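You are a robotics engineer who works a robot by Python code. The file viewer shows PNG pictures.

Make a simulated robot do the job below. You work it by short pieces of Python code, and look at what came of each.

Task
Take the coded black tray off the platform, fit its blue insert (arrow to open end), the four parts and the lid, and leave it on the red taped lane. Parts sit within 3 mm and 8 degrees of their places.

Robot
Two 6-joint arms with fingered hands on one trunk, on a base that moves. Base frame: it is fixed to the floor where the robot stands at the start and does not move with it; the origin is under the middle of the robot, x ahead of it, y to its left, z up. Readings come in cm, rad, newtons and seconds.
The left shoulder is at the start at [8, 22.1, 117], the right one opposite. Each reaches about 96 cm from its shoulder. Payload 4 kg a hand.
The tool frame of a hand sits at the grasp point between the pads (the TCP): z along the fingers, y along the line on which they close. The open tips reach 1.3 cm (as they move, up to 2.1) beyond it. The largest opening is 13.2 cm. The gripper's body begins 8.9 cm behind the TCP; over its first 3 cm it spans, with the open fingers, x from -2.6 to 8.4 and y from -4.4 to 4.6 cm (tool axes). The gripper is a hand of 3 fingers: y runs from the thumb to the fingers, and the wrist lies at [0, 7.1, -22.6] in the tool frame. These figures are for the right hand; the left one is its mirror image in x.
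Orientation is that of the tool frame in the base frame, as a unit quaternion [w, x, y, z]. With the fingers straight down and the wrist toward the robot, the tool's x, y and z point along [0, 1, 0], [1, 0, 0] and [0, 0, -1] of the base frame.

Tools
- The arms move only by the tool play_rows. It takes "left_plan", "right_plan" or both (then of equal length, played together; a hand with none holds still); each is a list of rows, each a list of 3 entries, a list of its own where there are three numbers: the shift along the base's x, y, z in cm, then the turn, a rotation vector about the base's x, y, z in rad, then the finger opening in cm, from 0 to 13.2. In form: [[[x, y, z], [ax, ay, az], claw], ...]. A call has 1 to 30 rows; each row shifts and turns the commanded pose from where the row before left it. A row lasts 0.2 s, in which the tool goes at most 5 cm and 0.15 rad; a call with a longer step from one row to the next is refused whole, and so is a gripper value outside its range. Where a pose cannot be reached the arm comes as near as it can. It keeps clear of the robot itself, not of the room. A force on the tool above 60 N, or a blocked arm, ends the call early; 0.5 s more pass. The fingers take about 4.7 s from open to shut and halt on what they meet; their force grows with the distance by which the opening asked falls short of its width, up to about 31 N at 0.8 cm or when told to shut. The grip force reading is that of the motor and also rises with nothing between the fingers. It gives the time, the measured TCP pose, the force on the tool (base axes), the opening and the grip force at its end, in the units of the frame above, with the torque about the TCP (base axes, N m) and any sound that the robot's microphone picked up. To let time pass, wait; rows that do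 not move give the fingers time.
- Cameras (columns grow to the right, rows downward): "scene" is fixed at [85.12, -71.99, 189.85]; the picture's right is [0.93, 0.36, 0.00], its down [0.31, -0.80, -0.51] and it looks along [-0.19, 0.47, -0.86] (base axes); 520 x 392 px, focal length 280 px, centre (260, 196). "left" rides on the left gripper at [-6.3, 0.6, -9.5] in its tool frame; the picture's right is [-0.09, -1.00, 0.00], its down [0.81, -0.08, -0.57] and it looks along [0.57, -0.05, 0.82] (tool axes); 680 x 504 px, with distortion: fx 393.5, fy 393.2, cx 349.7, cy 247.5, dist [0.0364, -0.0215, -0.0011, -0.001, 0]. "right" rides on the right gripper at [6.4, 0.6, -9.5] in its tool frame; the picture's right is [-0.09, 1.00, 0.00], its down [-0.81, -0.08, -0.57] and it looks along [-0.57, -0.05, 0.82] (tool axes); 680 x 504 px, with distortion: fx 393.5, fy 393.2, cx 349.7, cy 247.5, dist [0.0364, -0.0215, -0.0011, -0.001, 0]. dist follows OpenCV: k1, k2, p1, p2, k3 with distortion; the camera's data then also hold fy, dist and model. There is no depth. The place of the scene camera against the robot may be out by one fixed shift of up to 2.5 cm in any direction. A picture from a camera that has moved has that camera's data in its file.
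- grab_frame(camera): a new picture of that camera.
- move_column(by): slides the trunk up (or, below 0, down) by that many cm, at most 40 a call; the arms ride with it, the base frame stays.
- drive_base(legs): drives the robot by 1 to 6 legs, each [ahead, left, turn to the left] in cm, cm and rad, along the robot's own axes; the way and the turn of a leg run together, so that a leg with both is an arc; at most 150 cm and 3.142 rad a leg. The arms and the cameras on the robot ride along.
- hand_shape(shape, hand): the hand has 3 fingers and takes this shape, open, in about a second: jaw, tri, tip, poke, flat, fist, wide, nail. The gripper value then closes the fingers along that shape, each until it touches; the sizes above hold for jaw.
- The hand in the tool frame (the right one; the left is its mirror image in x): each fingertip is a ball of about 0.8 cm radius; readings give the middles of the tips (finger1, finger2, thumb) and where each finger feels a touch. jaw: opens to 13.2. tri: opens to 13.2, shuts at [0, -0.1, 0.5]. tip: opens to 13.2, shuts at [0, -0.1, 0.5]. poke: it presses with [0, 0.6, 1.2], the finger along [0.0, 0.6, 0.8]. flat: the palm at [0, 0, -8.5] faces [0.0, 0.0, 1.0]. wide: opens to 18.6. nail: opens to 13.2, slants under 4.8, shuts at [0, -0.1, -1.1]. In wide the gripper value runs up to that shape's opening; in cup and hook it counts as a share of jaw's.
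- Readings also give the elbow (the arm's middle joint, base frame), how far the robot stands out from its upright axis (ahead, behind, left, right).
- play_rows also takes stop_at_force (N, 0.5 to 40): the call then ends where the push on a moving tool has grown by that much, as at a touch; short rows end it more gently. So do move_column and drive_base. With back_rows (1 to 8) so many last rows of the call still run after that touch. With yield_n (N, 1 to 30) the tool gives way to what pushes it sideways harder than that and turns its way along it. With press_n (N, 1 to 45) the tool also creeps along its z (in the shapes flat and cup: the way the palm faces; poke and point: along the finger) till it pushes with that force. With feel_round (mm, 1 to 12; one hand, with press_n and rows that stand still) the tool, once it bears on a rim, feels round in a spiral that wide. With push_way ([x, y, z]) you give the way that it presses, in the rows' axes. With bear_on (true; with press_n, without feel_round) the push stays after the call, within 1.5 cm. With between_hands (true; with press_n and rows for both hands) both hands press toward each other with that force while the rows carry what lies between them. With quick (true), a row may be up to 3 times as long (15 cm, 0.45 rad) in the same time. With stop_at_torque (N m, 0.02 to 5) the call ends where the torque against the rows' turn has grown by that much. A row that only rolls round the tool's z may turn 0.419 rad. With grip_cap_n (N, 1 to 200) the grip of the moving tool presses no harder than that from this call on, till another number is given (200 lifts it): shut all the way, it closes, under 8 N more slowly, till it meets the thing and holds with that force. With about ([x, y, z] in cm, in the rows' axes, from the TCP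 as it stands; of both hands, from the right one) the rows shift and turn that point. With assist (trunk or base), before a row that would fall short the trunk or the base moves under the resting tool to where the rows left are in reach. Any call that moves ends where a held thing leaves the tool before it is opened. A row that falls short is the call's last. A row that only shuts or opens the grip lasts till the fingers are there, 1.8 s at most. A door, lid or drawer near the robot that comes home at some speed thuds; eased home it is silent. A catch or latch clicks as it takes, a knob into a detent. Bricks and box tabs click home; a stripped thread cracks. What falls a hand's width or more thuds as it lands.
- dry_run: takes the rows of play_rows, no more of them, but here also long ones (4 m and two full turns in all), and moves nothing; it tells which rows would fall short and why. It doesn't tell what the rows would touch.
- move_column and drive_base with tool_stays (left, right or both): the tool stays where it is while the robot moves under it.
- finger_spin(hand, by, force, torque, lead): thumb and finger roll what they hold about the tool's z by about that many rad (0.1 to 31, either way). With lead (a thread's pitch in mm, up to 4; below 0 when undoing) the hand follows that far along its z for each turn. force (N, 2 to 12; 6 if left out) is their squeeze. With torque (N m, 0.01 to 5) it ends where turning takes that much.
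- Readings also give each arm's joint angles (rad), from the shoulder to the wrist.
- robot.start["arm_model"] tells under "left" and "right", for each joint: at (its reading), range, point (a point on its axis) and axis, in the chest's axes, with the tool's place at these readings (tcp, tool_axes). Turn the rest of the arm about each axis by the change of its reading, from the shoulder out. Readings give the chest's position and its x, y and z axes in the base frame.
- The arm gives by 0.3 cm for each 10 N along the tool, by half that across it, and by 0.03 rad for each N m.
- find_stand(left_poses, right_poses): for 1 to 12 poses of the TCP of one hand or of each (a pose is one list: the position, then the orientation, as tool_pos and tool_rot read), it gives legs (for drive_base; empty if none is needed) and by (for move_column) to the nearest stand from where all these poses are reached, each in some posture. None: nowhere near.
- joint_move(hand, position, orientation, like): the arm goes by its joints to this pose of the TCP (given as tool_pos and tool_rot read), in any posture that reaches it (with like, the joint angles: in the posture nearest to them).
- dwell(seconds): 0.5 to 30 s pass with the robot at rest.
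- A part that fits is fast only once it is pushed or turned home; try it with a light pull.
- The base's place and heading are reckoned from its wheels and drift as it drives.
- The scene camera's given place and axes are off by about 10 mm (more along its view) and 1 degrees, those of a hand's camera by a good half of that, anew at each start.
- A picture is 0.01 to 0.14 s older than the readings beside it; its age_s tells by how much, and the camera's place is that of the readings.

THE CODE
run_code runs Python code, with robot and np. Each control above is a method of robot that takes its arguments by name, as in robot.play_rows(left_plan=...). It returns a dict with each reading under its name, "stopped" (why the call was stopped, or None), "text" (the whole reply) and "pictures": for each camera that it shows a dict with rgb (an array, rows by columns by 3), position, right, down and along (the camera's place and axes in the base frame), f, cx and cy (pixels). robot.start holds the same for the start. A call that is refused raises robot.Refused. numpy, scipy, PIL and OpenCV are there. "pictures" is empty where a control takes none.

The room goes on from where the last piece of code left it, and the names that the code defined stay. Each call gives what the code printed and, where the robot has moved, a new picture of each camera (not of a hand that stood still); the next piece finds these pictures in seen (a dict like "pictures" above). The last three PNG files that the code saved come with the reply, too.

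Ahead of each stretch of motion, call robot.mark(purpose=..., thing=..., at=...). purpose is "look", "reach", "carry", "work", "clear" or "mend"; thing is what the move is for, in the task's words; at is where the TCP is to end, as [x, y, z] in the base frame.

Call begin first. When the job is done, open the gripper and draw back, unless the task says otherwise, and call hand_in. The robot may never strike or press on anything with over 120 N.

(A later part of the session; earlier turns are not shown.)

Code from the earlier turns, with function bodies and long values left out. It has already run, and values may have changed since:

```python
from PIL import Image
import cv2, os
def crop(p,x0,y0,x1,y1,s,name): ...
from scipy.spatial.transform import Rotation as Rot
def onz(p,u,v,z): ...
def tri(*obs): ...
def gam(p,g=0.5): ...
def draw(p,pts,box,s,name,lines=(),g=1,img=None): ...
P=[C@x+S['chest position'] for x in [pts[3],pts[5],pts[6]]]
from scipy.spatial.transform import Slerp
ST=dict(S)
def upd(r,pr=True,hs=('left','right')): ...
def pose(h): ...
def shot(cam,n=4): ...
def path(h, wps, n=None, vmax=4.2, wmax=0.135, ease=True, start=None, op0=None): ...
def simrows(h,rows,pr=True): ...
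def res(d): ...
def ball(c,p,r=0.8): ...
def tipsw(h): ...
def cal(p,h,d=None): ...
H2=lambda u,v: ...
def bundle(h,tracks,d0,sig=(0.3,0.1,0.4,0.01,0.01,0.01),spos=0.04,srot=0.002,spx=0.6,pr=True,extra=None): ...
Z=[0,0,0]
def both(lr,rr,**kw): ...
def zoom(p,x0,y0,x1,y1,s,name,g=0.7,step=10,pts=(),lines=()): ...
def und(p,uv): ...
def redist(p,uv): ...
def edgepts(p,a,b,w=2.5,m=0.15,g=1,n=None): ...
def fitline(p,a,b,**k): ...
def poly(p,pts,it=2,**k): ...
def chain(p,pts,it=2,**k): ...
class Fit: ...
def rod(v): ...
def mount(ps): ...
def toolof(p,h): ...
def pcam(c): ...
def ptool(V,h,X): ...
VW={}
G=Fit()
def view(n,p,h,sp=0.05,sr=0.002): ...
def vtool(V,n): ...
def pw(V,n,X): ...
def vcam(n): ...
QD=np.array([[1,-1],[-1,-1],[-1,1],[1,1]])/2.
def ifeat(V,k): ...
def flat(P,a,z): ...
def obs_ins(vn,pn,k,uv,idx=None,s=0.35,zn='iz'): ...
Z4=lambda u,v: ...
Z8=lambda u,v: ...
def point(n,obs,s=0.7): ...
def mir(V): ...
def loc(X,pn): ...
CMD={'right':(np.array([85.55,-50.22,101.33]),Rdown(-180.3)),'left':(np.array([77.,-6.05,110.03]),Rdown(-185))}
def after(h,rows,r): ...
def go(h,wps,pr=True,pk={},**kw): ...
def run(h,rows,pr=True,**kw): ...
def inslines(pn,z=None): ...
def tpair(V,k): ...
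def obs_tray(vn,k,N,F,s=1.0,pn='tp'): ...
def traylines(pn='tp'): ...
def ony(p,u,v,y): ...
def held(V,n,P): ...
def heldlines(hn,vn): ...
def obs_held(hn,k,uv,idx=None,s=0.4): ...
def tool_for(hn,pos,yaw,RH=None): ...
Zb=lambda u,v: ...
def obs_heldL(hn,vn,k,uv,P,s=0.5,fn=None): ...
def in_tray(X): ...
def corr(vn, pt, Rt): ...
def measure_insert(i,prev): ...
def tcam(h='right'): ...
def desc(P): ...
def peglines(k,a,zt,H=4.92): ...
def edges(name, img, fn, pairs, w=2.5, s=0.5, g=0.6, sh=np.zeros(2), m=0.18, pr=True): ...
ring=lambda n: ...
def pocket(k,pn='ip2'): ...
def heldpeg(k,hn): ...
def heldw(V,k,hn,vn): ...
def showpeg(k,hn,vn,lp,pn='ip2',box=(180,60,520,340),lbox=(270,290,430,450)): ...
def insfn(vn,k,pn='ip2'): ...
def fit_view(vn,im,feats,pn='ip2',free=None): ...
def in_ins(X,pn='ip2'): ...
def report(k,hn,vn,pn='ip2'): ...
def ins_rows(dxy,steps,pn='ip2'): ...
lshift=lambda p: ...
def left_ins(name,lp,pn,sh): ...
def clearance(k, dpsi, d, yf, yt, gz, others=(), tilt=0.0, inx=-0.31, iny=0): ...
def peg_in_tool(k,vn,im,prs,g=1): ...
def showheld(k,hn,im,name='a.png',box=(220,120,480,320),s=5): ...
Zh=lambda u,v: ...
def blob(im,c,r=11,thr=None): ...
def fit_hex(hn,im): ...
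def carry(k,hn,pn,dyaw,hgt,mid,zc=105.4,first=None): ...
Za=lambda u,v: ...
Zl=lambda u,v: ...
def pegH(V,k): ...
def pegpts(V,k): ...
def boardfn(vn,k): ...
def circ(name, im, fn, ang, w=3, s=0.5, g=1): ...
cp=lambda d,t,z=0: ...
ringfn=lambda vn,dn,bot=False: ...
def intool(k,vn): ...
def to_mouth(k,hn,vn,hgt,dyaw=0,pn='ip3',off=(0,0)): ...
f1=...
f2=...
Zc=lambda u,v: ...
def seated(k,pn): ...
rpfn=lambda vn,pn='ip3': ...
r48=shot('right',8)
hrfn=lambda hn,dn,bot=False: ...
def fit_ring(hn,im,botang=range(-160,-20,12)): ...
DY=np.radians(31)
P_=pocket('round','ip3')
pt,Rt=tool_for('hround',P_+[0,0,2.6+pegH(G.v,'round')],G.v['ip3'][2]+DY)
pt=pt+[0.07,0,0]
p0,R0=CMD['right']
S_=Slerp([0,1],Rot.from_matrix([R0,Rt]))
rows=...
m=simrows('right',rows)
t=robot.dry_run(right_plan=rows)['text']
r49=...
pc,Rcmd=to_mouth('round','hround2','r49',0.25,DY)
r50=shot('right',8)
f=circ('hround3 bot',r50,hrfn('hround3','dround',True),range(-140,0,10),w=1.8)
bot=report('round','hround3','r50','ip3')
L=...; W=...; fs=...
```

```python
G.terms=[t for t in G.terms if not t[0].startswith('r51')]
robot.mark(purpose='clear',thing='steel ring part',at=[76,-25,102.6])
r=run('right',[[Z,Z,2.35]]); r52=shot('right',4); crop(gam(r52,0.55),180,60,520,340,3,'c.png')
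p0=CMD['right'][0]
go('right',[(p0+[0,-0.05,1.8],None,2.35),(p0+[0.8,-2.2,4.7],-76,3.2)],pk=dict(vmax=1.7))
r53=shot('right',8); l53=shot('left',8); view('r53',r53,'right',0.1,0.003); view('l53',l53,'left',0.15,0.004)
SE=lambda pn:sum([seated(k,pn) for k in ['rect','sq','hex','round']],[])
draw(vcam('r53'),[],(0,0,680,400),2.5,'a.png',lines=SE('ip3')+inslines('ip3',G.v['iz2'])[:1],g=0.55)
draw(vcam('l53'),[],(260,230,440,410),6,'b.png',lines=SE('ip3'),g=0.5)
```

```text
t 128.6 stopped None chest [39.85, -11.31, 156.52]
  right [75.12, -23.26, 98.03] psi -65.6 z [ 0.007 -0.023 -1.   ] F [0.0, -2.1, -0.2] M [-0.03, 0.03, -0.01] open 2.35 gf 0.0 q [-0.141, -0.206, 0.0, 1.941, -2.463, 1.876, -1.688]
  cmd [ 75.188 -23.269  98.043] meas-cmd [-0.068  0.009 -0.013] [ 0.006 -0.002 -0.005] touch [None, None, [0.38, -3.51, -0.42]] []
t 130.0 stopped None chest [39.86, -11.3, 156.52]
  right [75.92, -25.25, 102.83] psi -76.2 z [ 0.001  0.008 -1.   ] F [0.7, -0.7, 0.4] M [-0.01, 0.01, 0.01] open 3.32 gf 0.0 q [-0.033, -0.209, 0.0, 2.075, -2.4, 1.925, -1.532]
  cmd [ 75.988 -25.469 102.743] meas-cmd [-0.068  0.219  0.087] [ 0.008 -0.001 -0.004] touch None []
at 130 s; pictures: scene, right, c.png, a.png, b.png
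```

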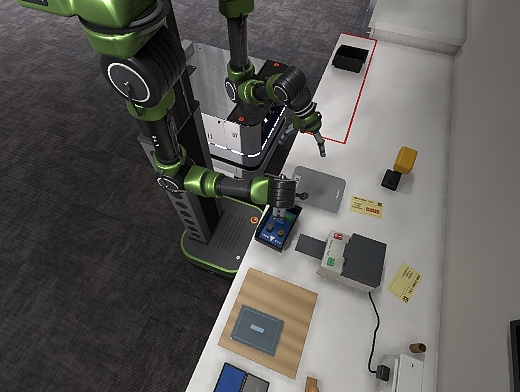

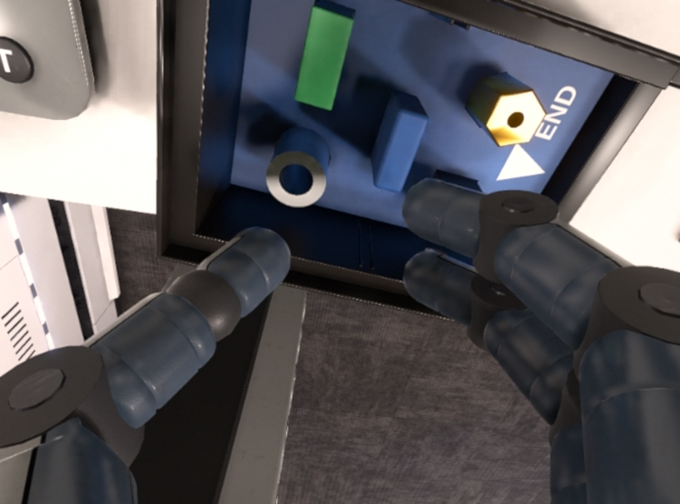

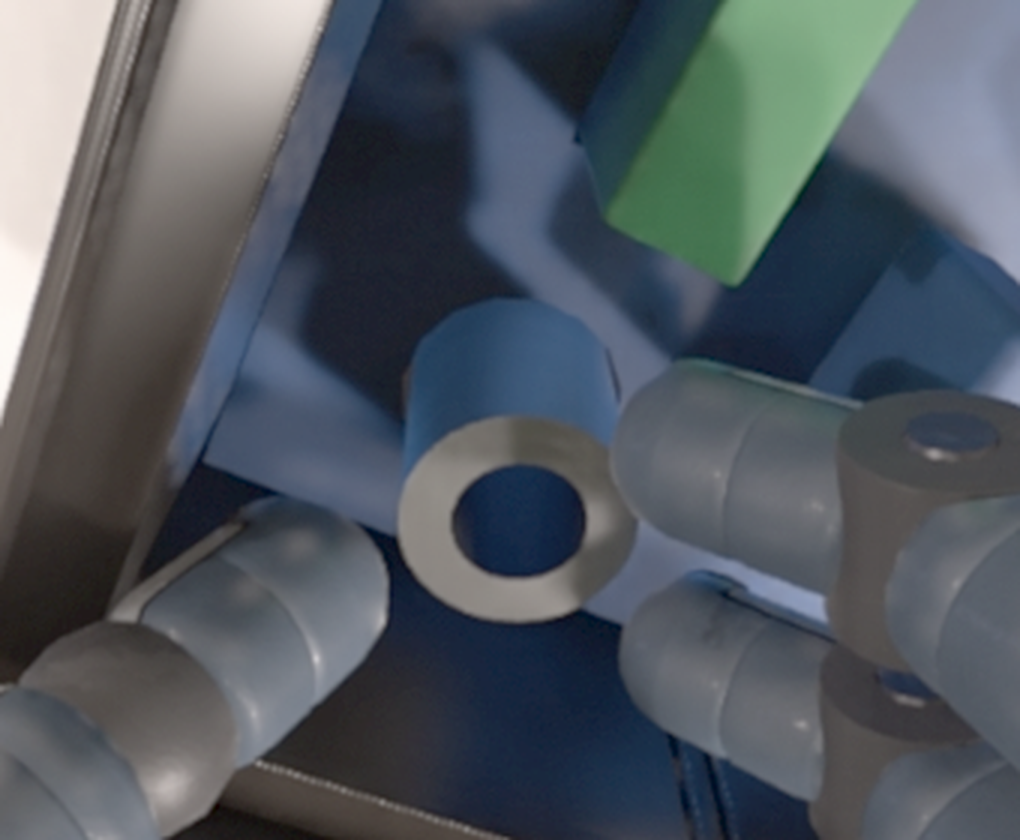

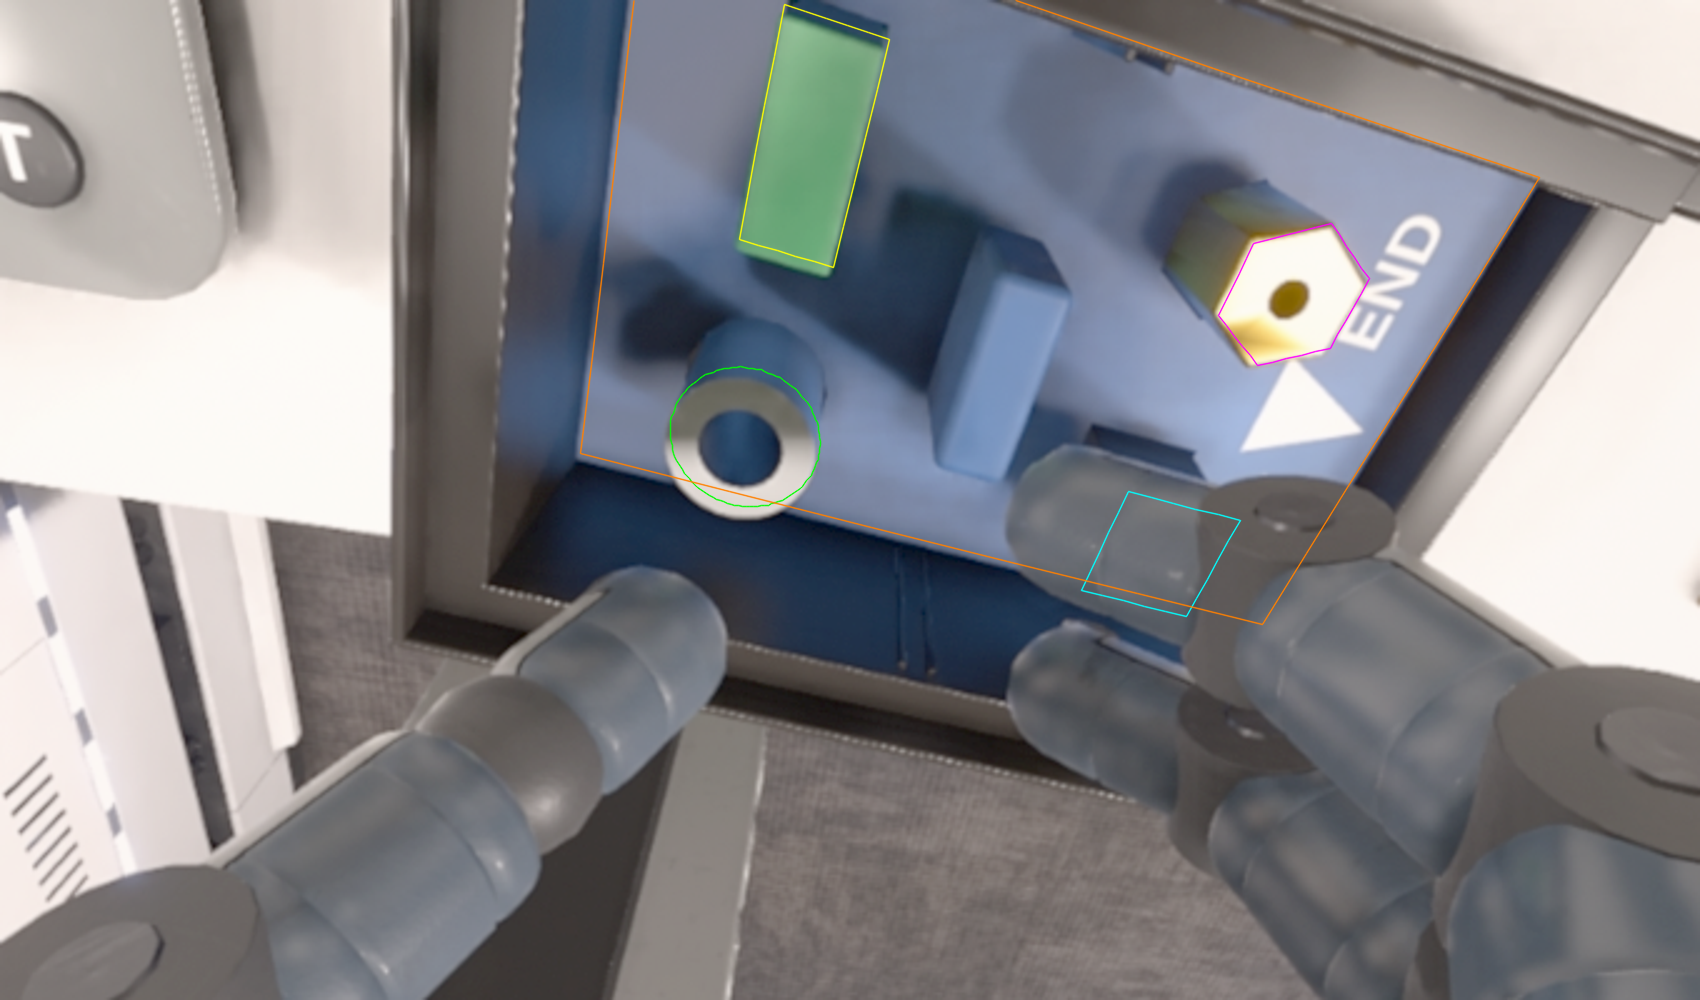

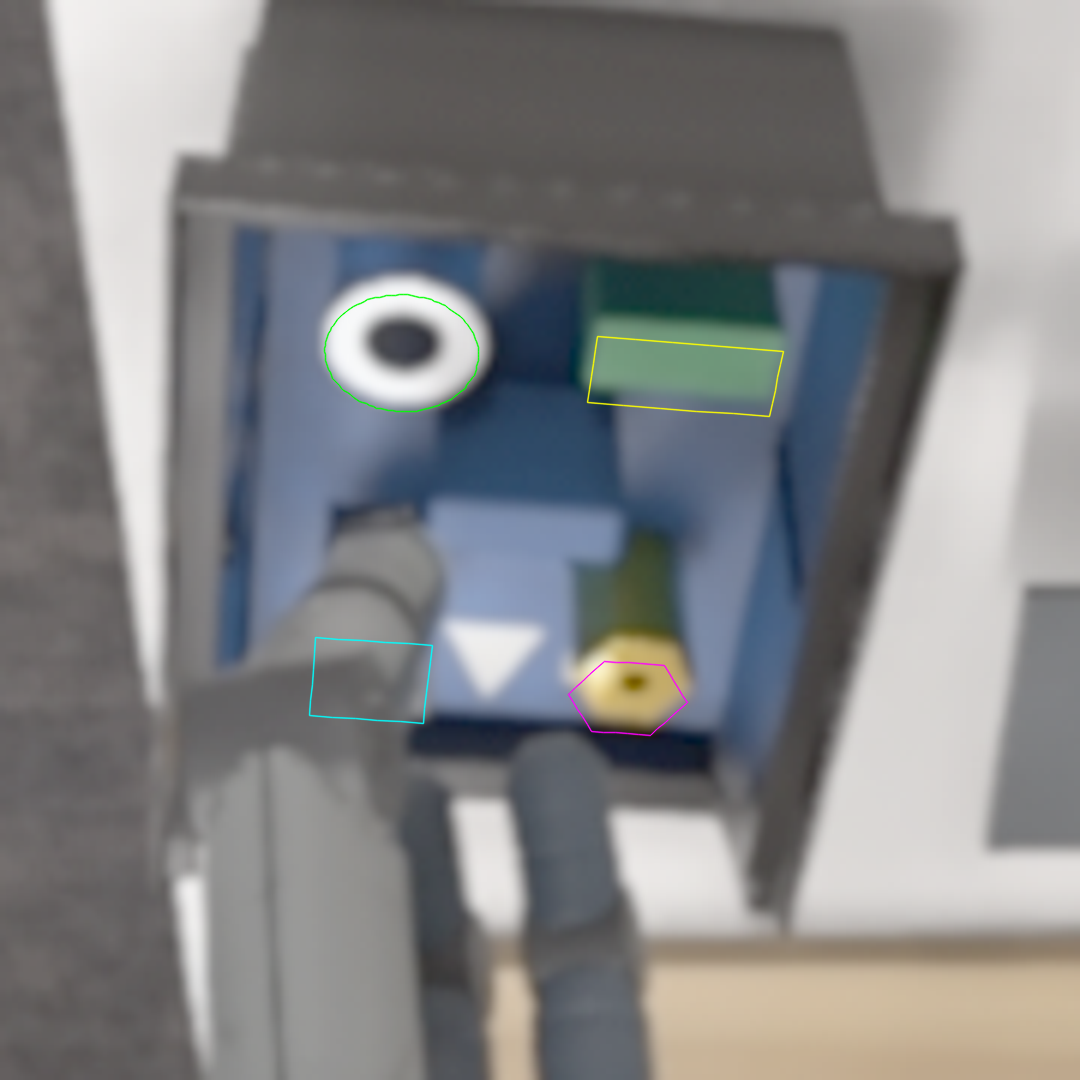

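```python
import inspect
s54=shot('scene',8); r54=shot('right',6); l54=shot('left',6)
Image.fromarray(gam(s54['rgb'],0.8)).resize((1300,980),Image.BICUBIC).save('a.png')
Image.fromarray(gam(r54['rgb'],0.7)).resize((1360,1008),Image.BICUBIC).save('b.png')
Image.fromarray(gam(l54['rgb'],0.7)).resize((1360,1008),Image.BICUBIC).save('c.png')
print(list(VW.keys())); print(list(G.v.keys()))
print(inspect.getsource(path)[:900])
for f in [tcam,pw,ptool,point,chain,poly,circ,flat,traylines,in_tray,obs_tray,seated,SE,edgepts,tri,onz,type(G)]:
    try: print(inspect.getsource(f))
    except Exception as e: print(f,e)
```

```text
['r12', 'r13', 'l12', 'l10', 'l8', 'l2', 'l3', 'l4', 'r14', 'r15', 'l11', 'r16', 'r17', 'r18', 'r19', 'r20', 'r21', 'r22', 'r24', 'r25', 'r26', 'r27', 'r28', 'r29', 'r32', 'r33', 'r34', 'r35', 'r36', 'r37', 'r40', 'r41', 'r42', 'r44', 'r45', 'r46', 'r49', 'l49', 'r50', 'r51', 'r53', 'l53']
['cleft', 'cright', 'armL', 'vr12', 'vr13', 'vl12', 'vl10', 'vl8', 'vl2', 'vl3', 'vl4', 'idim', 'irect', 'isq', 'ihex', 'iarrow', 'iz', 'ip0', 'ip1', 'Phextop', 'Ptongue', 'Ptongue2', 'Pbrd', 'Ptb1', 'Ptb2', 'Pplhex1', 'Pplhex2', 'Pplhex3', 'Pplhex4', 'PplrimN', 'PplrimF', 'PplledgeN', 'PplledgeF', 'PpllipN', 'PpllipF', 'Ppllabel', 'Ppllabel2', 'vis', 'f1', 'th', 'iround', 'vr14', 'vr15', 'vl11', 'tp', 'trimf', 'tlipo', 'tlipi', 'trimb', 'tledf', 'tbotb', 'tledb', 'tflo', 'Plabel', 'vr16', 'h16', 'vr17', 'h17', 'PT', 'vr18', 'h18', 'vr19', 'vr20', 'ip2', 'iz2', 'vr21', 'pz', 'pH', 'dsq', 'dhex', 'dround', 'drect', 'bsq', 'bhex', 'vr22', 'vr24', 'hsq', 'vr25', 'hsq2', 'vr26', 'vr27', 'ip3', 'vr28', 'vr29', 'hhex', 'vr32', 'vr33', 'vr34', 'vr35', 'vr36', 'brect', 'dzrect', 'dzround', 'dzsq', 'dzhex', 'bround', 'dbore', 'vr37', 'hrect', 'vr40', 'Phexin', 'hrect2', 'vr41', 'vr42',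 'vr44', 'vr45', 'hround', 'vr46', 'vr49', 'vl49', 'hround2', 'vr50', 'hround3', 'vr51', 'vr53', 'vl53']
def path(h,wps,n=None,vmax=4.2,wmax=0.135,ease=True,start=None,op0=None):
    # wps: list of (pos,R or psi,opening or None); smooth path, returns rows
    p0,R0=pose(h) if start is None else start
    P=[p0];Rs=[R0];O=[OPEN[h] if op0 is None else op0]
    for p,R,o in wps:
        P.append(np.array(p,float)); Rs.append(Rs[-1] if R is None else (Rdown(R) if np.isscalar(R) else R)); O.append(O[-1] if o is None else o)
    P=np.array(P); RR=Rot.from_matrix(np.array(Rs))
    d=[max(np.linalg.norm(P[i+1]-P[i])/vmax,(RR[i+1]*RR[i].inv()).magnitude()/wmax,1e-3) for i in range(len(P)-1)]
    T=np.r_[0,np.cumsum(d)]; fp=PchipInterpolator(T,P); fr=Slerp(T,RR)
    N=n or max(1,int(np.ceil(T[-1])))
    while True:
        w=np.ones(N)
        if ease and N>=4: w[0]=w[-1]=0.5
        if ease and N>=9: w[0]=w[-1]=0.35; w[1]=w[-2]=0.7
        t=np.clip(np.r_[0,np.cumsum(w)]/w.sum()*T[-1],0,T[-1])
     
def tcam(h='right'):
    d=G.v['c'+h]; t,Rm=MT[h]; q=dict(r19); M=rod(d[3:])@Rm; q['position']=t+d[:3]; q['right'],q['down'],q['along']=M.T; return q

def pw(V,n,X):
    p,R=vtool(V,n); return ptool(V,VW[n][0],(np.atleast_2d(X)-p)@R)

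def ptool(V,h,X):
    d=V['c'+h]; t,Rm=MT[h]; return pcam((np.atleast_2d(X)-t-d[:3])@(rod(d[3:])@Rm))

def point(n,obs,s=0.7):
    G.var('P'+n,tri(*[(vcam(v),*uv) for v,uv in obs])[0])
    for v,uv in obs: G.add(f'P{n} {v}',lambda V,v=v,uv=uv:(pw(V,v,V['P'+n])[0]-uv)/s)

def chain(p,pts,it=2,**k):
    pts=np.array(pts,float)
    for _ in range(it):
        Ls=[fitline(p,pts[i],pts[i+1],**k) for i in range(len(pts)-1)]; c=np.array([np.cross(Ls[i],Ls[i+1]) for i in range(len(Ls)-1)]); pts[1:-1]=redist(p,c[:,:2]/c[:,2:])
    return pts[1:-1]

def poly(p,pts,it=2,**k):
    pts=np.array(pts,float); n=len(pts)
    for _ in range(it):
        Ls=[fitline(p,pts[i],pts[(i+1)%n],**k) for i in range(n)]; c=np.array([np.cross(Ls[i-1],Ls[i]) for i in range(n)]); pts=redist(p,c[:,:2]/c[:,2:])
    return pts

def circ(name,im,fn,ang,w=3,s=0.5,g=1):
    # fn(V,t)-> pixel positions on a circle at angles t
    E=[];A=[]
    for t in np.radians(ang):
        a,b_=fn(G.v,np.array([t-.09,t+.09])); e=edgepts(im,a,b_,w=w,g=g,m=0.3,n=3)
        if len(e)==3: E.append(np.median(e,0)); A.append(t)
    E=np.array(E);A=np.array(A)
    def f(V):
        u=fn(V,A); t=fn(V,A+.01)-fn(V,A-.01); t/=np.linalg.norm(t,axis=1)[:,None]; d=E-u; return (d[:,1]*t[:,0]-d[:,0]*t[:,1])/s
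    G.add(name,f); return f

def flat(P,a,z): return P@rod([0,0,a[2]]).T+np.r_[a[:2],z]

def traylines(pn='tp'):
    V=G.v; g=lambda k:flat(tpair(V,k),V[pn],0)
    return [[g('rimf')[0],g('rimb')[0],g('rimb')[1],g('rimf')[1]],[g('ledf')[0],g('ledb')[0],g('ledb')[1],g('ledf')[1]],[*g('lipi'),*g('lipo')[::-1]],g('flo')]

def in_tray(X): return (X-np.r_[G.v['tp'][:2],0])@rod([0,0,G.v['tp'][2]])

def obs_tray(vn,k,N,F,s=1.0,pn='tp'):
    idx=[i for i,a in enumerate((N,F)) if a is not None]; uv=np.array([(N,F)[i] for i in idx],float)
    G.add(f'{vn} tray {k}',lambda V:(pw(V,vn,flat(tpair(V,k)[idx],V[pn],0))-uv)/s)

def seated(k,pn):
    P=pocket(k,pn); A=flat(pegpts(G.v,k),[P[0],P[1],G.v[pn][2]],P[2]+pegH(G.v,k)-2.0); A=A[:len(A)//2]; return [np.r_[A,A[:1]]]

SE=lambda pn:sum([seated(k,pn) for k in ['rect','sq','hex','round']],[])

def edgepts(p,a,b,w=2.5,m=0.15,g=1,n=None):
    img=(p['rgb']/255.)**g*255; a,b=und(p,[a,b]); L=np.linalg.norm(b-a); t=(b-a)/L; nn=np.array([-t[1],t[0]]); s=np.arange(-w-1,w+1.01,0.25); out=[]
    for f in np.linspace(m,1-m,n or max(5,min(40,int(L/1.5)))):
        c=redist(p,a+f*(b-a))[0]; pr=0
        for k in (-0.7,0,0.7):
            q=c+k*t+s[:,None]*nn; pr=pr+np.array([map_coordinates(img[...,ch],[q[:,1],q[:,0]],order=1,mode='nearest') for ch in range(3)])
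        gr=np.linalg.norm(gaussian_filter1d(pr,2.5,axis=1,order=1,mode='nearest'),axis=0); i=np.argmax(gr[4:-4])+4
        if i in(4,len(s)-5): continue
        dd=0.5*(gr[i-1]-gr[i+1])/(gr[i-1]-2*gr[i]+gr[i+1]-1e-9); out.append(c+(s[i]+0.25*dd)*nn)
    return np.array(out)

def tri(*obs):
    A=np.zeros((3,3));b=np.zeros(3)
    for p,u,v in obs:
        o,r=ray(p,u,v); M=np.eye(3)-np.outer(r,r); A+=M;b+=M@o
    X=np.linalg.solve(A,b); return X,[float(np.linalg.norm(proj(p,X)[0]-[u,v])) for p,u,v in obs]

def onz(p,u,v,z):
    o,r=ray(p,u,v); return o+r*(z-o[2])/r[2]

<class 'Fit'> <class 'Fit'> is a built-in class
at 130 s; pictures: a.png, b.png, c.png
```

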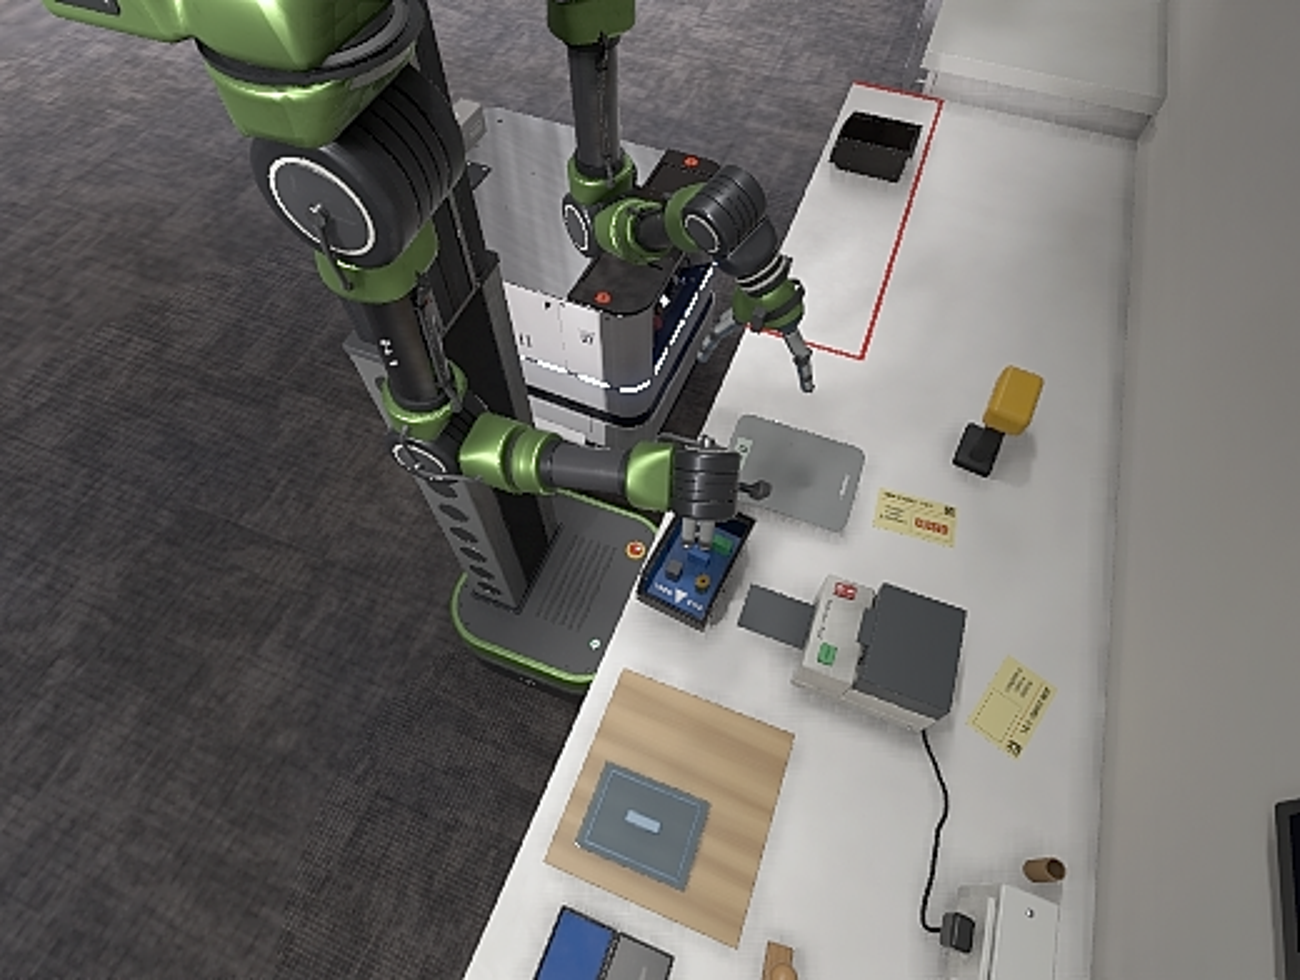

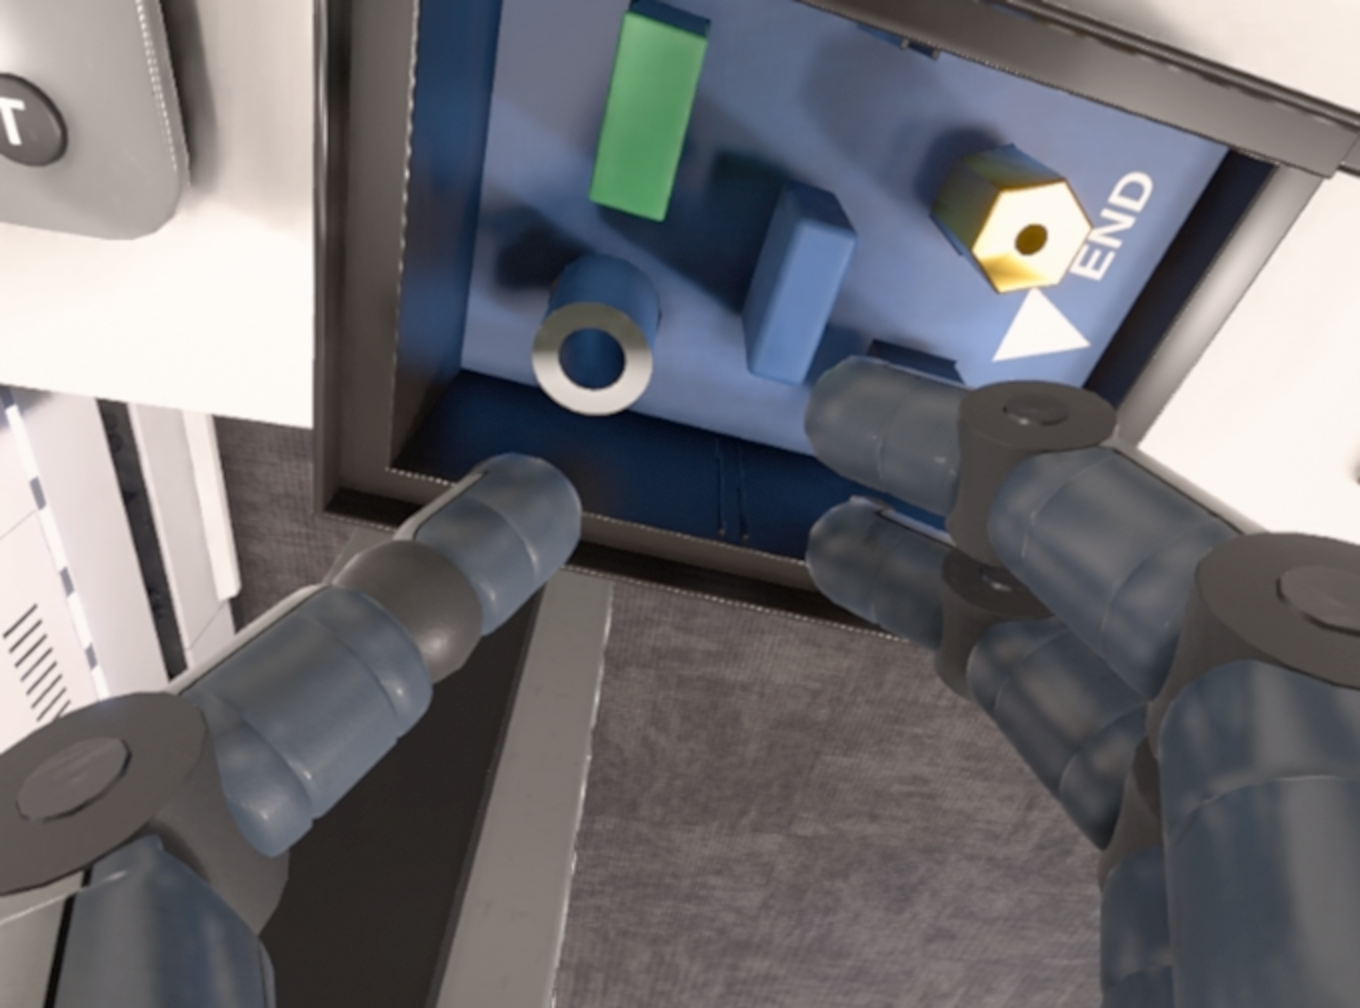

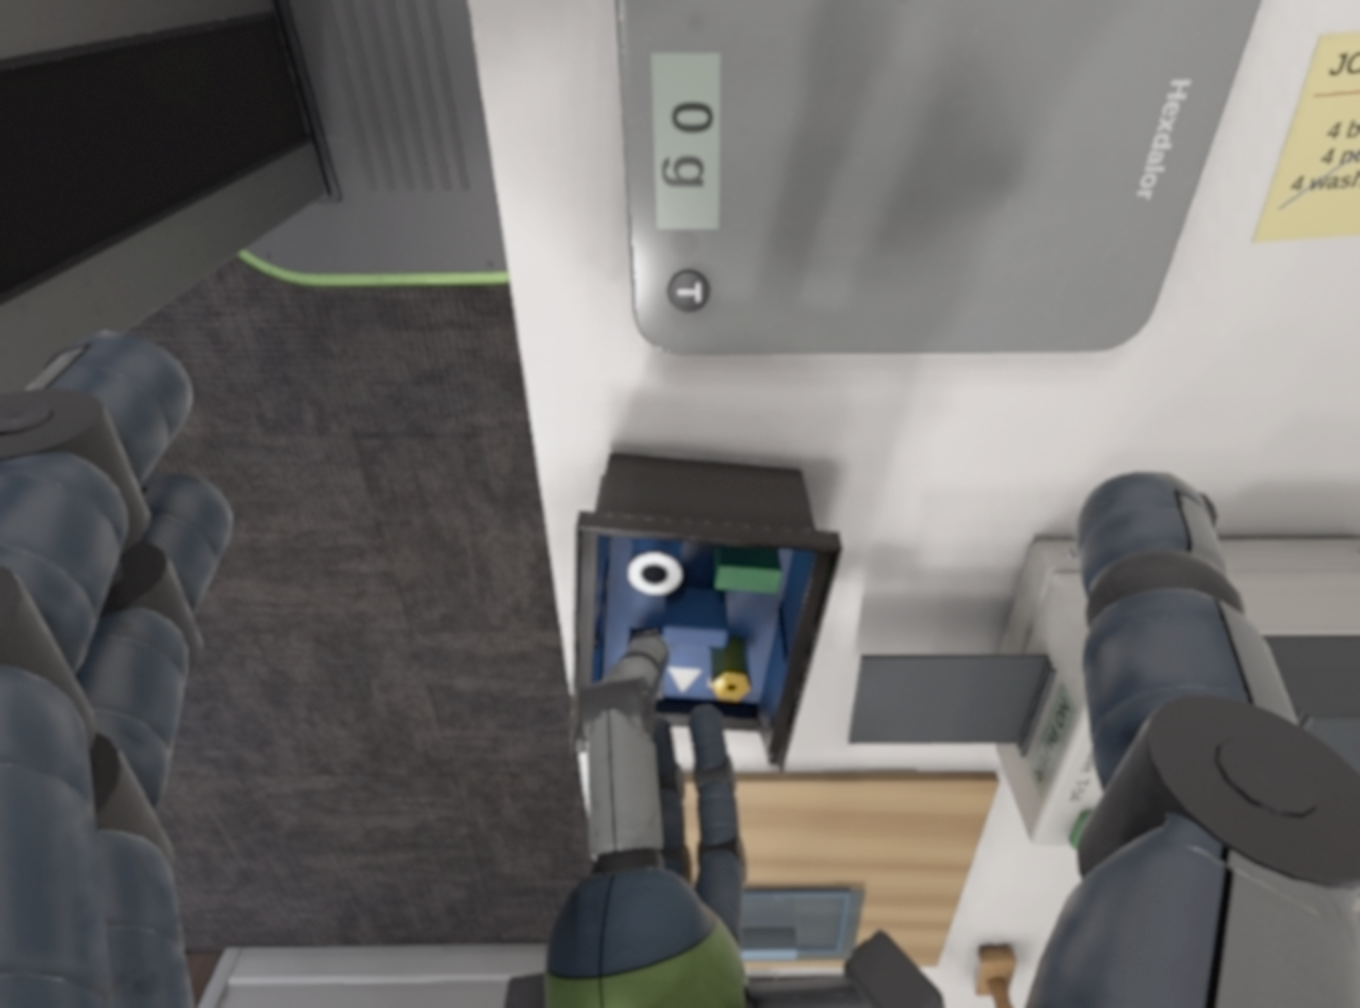

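```python
view('r54',r54,'right',0.2,0.01); view('l54',l54,'left',0.2,0.01)
c=vcam('r54')
draw(c,[G.v['Phexin']],(140,0,680,340),2.5,'a.png',lines=SE('ip3')+inslines('ip3',G.v['iz2'])+traylines(),g=0.7)
for k in ['trimf','tlipo','tlipi','trimb','tledf','tbotb','tledb','tflo','idim','dround','dbore','pH','dzround','dzrect','dzsq','dzhex','iz2','th']: print(k,G.v[k])
```

```text
trimf [-6.909  5.497 99.442]
tlipo [-8.825  4.844 95.499]
tlipi [-7.955  4.691 95.314]
trimb [ 8.195  5.506 99.441]
tledf [-6.519  4.684 98.684]
tbotb [ 6.955  4.831 91.785]
tledb [7.071]
tflo [-6.694 92.039]
idim [14.338  9.053]
dround [2.417]
dbore [1.372]
pH [4.845]
dzround [-0.332]
dzrect [-0.315]
dzsq [0.]
dzhex [0.]
iz2 [94.395]
th [-0.003 -6.331  0.035]
at 130 s; pictures: a.png
```

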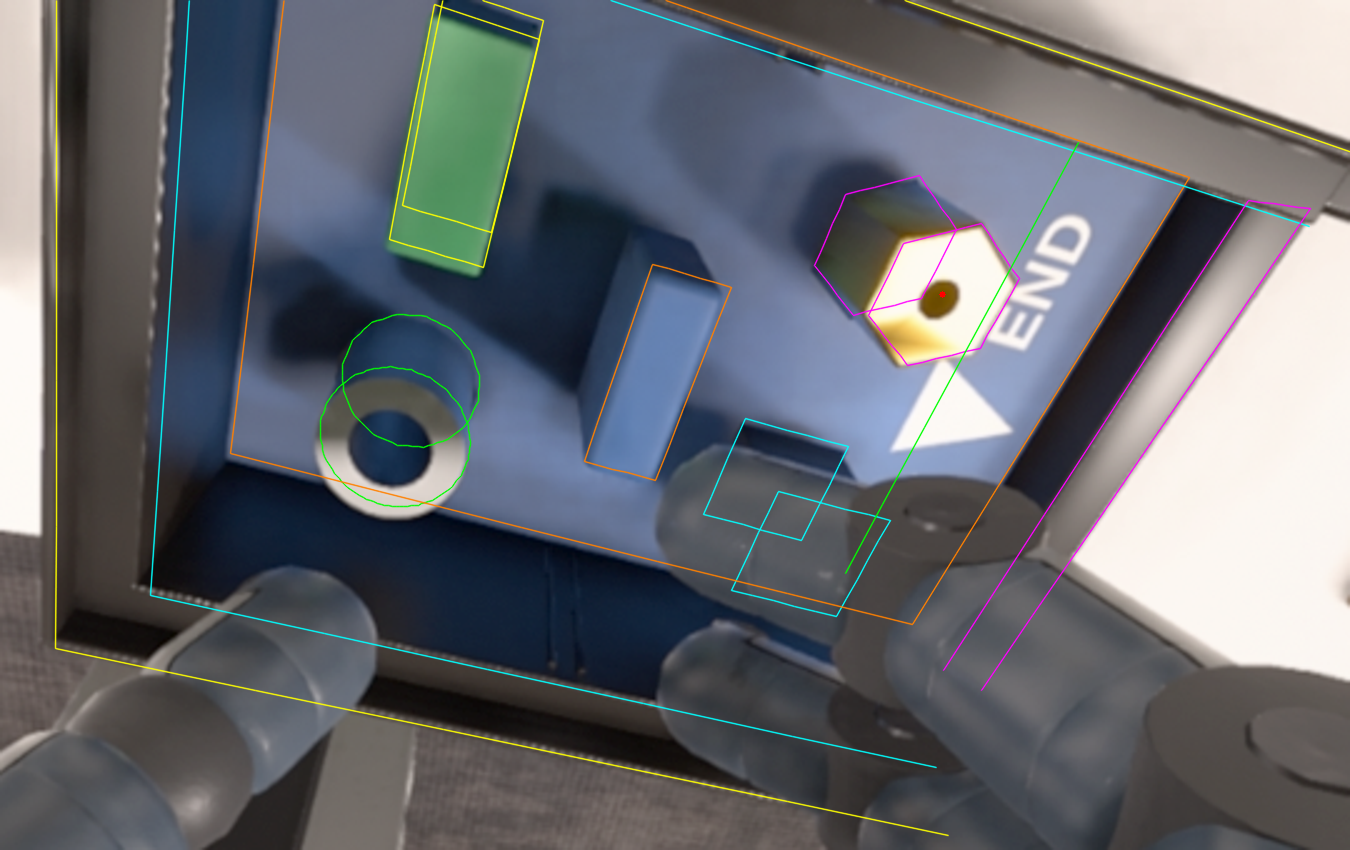

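```python
print(ifeat(G.v,'out'), pw(G.v,'r54',flat(ifeat(G.v,'out'),G.v['ip3'],G.v['iz2'])))
print(pw(G.v,'r54',flat(ifeat(G.v,'arrow'),G.v['ip3'],G.v['iz2'])))
T=lambda x,y:np.array([(x+.5)/2.5+140-.5,(y+.5)/2.5-.5])
G.add('r54 hexin',lambda V:(pw(V,'r54',V['Phexin'])[0]-T(939,299))/0.5)
```

```text
[[ 7.169 -4.526  0.   ]
 [-7.169 -4.526  0.   ]
 [-7.169  4.526  0.   ]
 [ 7.169  4.526  0.   ]] [[259.164 -51.12 ]
 [615.267  70.476]
 [504.663 249.465]
 [231.821 180.975]]
[[517.038 139.988]
 [546.125 170.696]
 [496.322 178.232]]
at 130 s; pictures: none, as the robot has not moved
```

```python
fs=fit_view('r54',r54,{'out':[(0,3,0.25,1),(1,2,0.05,0.65),(3,2,0.0,0.13),(3,2,0.35,0.62)],'arrow':[(0,1),(1,2),(2,0)]},'ip3')
G.show('vr54'); print([f(G.v).round(1) for f in fs])
P=pocket('round','ip3'); G.var('ringtop',[P[0],P[1],P[2]+2.55],[.5,.5,1])
def rfn(vn,k): return lambda V,t:pw(V,vn,V['ringtop']+V[k][0]/2*np.c_[np.cos(t),np.sin(t),0*t])
for w in (6,3):
    f1=circ('r54 ringo',r54,rfn('r54','dround'),np.arange(0,360,20),w=w); f2=circ('r54 ringi',r54,rfn('r54','dbore'),np.arange(0,360,20),w=w)
    G.solve(['ringtop'])
G.show('ringtop'); print(G.v['ringtop']-P, f1(G.v).round(1),f2(G.v).round(1))
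draw(vcam('r54'),[G.v['Phexin']],(140,0,680,340),2.5,'a.png',lines=SE('ip3')+inslines('ip3',G.v['iz2']),g=0.7)
```

```text
Traceback (most recent call last):
  File "code84", line 1, in <module>
    fs=fit_view('r54',r54,{'out':[(0,3,0.25,1),(1,2,0.05,0.65),(3,2,0.0,0.13),(3,2,0.35,0.62)],'arrow':[(0,1),(1,2),(2,0)]},'ip3')
  File "code49", line 6, in fit_view
    G.solve(free or ['v'+vn],w<3)
    ~~~~~~~^^^^^^^^^^^^^^^^^^^^^^
  File "code31", line 21, in solve
    d=D(s.v); d.used=set(); r=np.ravel(f(d)); u=[i for i,k in enumerate(ks) if k in d.used]
                                       ~^^^
  File "code58", line 8, in <lambda>
    G.add('hhex c',lambda V:(ptool(V,'right',V['hhex'][:3])[0]-c)/0.5)
                             ~~~~~~~~~~~~~~~~~~~~~~~~~~~~~~~~~^~
TypeError: unsupported operand type(s) for -: 'float' and 'dict'
at 130 s; pictures: none, as the robot has not moved
```

```python
OLD=list(G.terms); G.terms=[t for t in G.terms if t[0].startswith('r54')]
uvh54=T(939,299); G.add('r54 hexin',lambda V:(pw(V,'r54',V['Phexin'])[0]-uvh54)/0.5)
fs=fit_view('r54',r54,{'out':[(0,3,0.25,1),(1,2,0.05,0.65),(3,2,0.0,0.13),(3,2,0.35,0.62)],'arrow':[(0,1),(1,2),(2,0)]},'ip3')
G.show('vr54'); print([f(G.v).round(1) for f in fs])
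P=pocket('round','ip3'); G.var('ringtop',[P[0],P[1],P[2]+2.55],[.5,.5,1])
def rfn(vn,k): return lambda V,t:pw(V,vn,V['ringtop']+V[k][0]/2*np.c_[np.cos(t),np.sin(t),0*t])
for w in (6,3):
    f1=circ('r54 ringo',r54,rfn('r54','dround'),np.arange(0,360,20),w=w); f2=circ('r54 ringi',r54,rfn('r54','dbore'),np.arange(0,360,20),w=w)
    G.solve(['ringtop'])
G.show('ringtop'); print(G.v['ringtop']-P, f1(G.v).round(1),f2(G.v).round(1))
draw(vcam('r54'),[G.v['Phexin']],(140,0,680,340),2.5,'a.png',lines=SE('ip3')+inslines('ip3',G.v['iz2']),g=0.7)
```

```text
rms 0.26 ; worst: []
vr54 [0.0538, -0.0752, -0.1069, 0.0021, -0.0018, -0.0021] sd [0.037, 0.033, 0.019, 0.003, 0.004, 0.002]
[array([ 0. , -0.2, -0.3, -0.1, -0.1, -0.2,  0.5,  0.4]), array([-0.2,  0.1,  0.2,  0.3, -0.2, -0.2])]
rms 0.51 ; worst: []
rms 0.47 ; worst: []
ringtop [75.2006, -23.3807, 96.8717] sd [0.026, 0.007, 0.056]
[-0.091  0.004  2.477] [ 0.1  0.3  0.4  0.1 -0.8 -0.1  0.6  0.6  0.6  0.8  0.8  0.7  0.3  0.2  0.2 -0.4 -0.4  0. ] [-0.1 -0.1 -0.2 -0.2 -0.4 -0.3 -0.7 -0.7 -0.5 -0.9 -0.8 -0.6 -0.5 -0.4 -0.3 -0.4 -0.   0.2]
at 130 s; pictures: a.png
```

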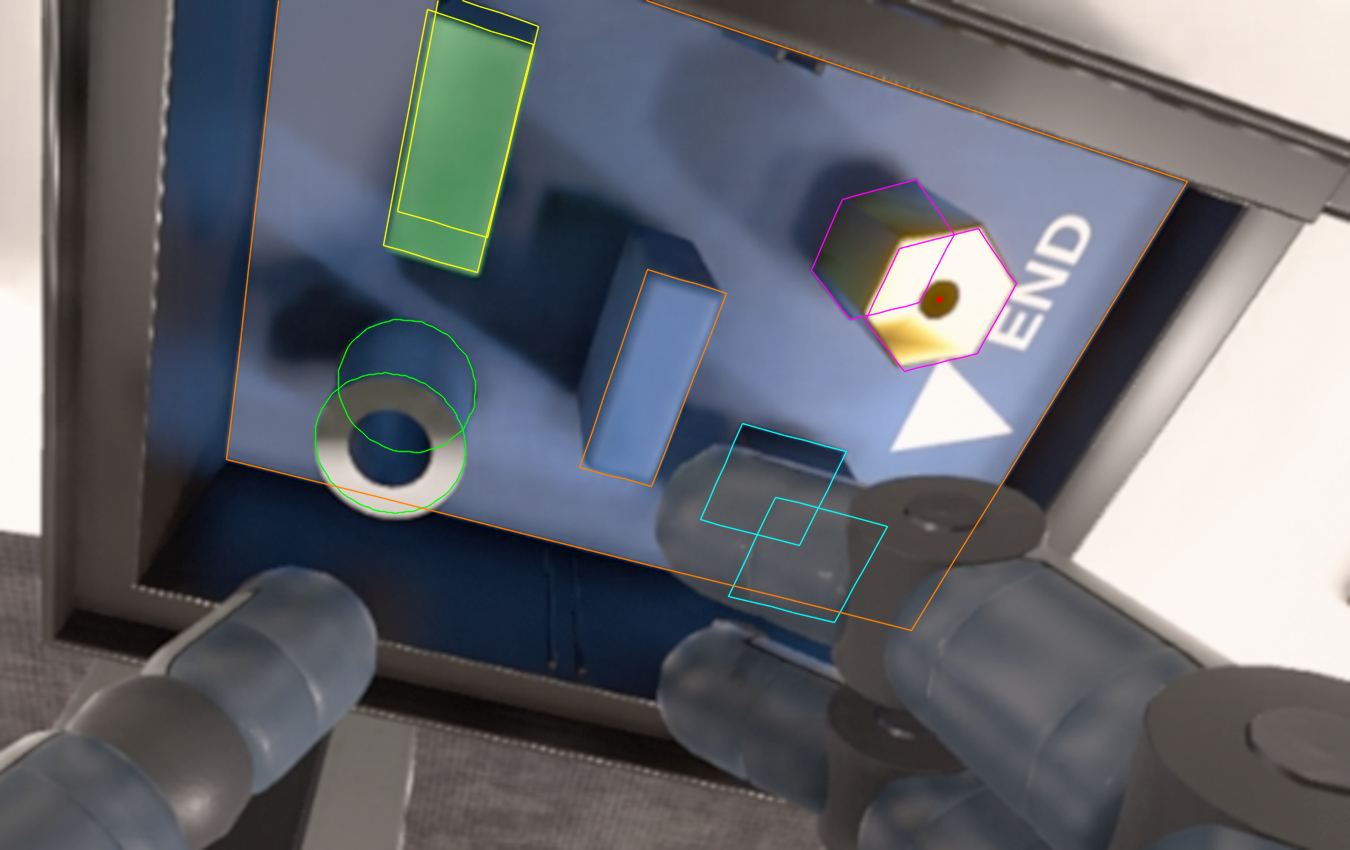

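```python
Lp=flat(np.c_[QD*[14.5,10.6],np.zeros(4)],[82,-63.3,0],93.3) if False else None
print(QD)
ims=[]
for n in ['r12','r13','r21','r22','r28','r29','r36','r37','r45','r46','l8','r14']:
    if n in VW:
        im=gam(VW[n][3]['rgb'],0.8).copy(); cv2.putText(im,n,(10,30),0,1,(255,0,0),2); ims.append(cv2.resize(im,(453,336),interpolation=cv2.INTER_AREA))
Image.fromarray(np.vstack([np.hstack(ims[i:i+3]) for i in range(0,12,3)])).save('a.png')
```

```text
[[ 0.5 -0.5]
 [-0.5 -0.5]
 [-0.5  0.5]
 [ 0.5  0.5]]
at 130 s; pictures: a.png
```

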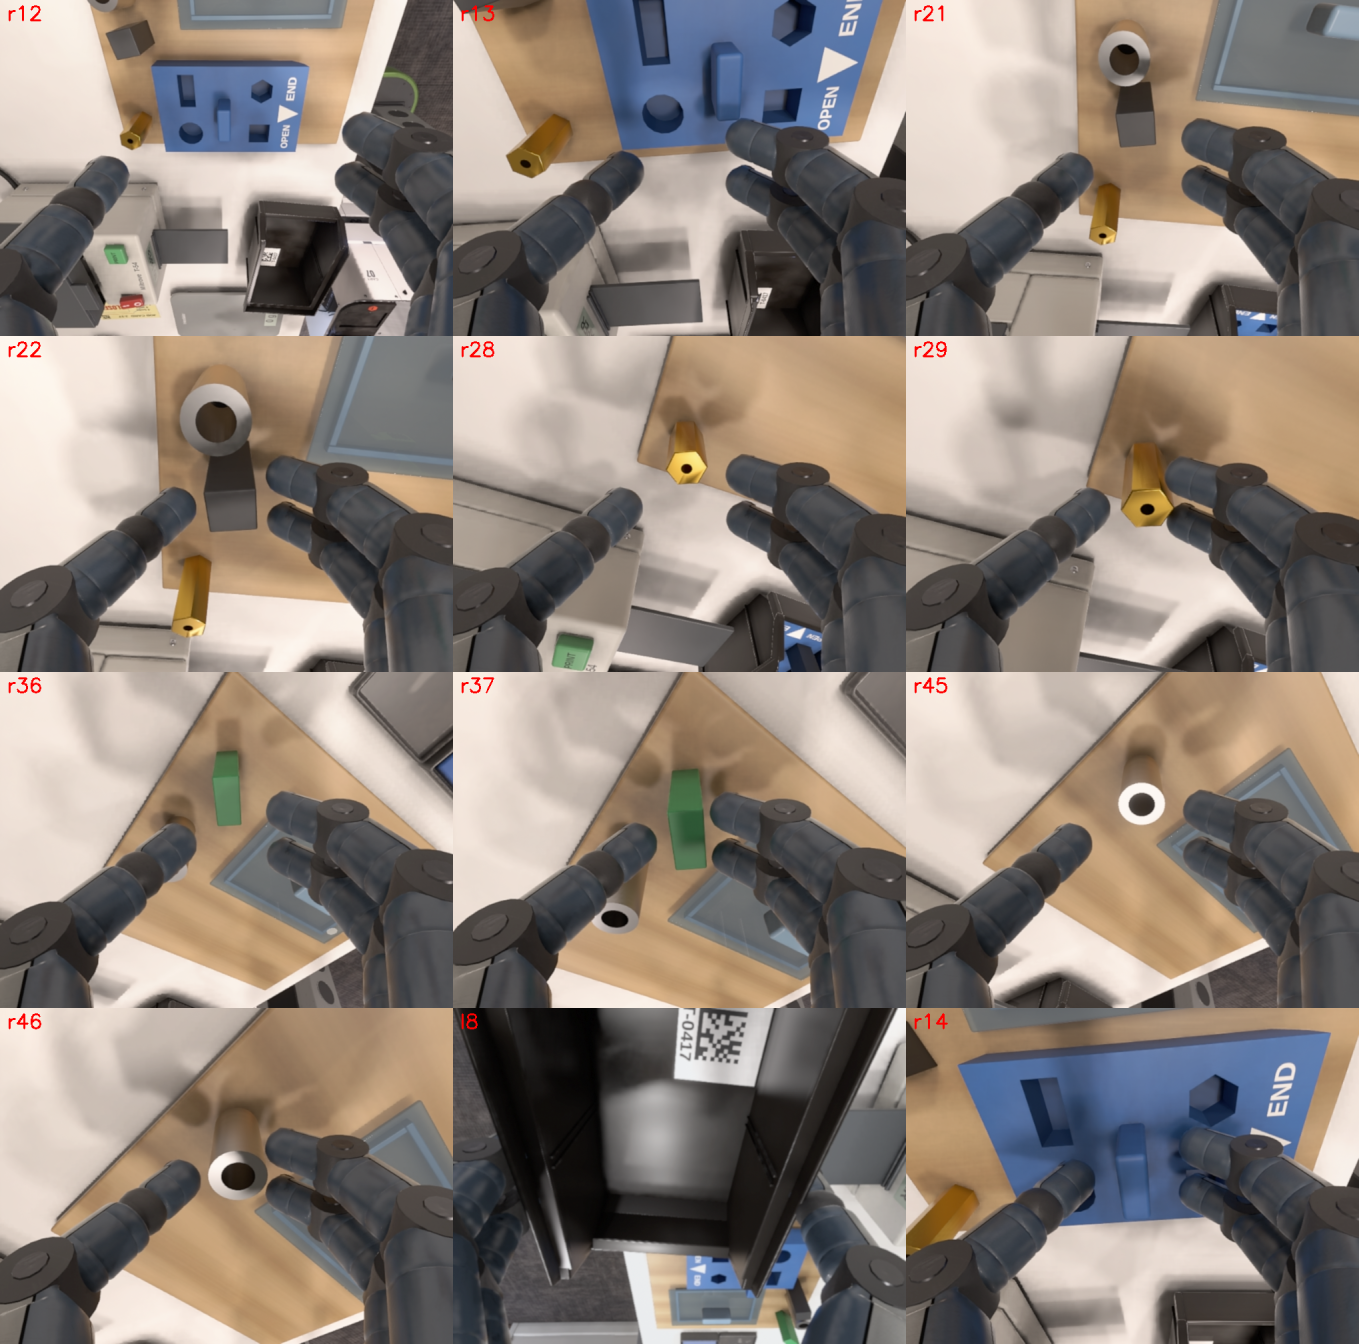

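```python
zoom(vcam('r21'),420,0,680,190,5,'a.png',g=0.9,step=20)
zoom(vcam('r36'),300,210,540,420,5,'b.png',g=0.9,step=20)
zoom(vcam('r45'),360,100,680,410,4,'c.png',g=0.9,step=20)
```

```text
at 130 s; pictures: a.png, b.png, c.png
```

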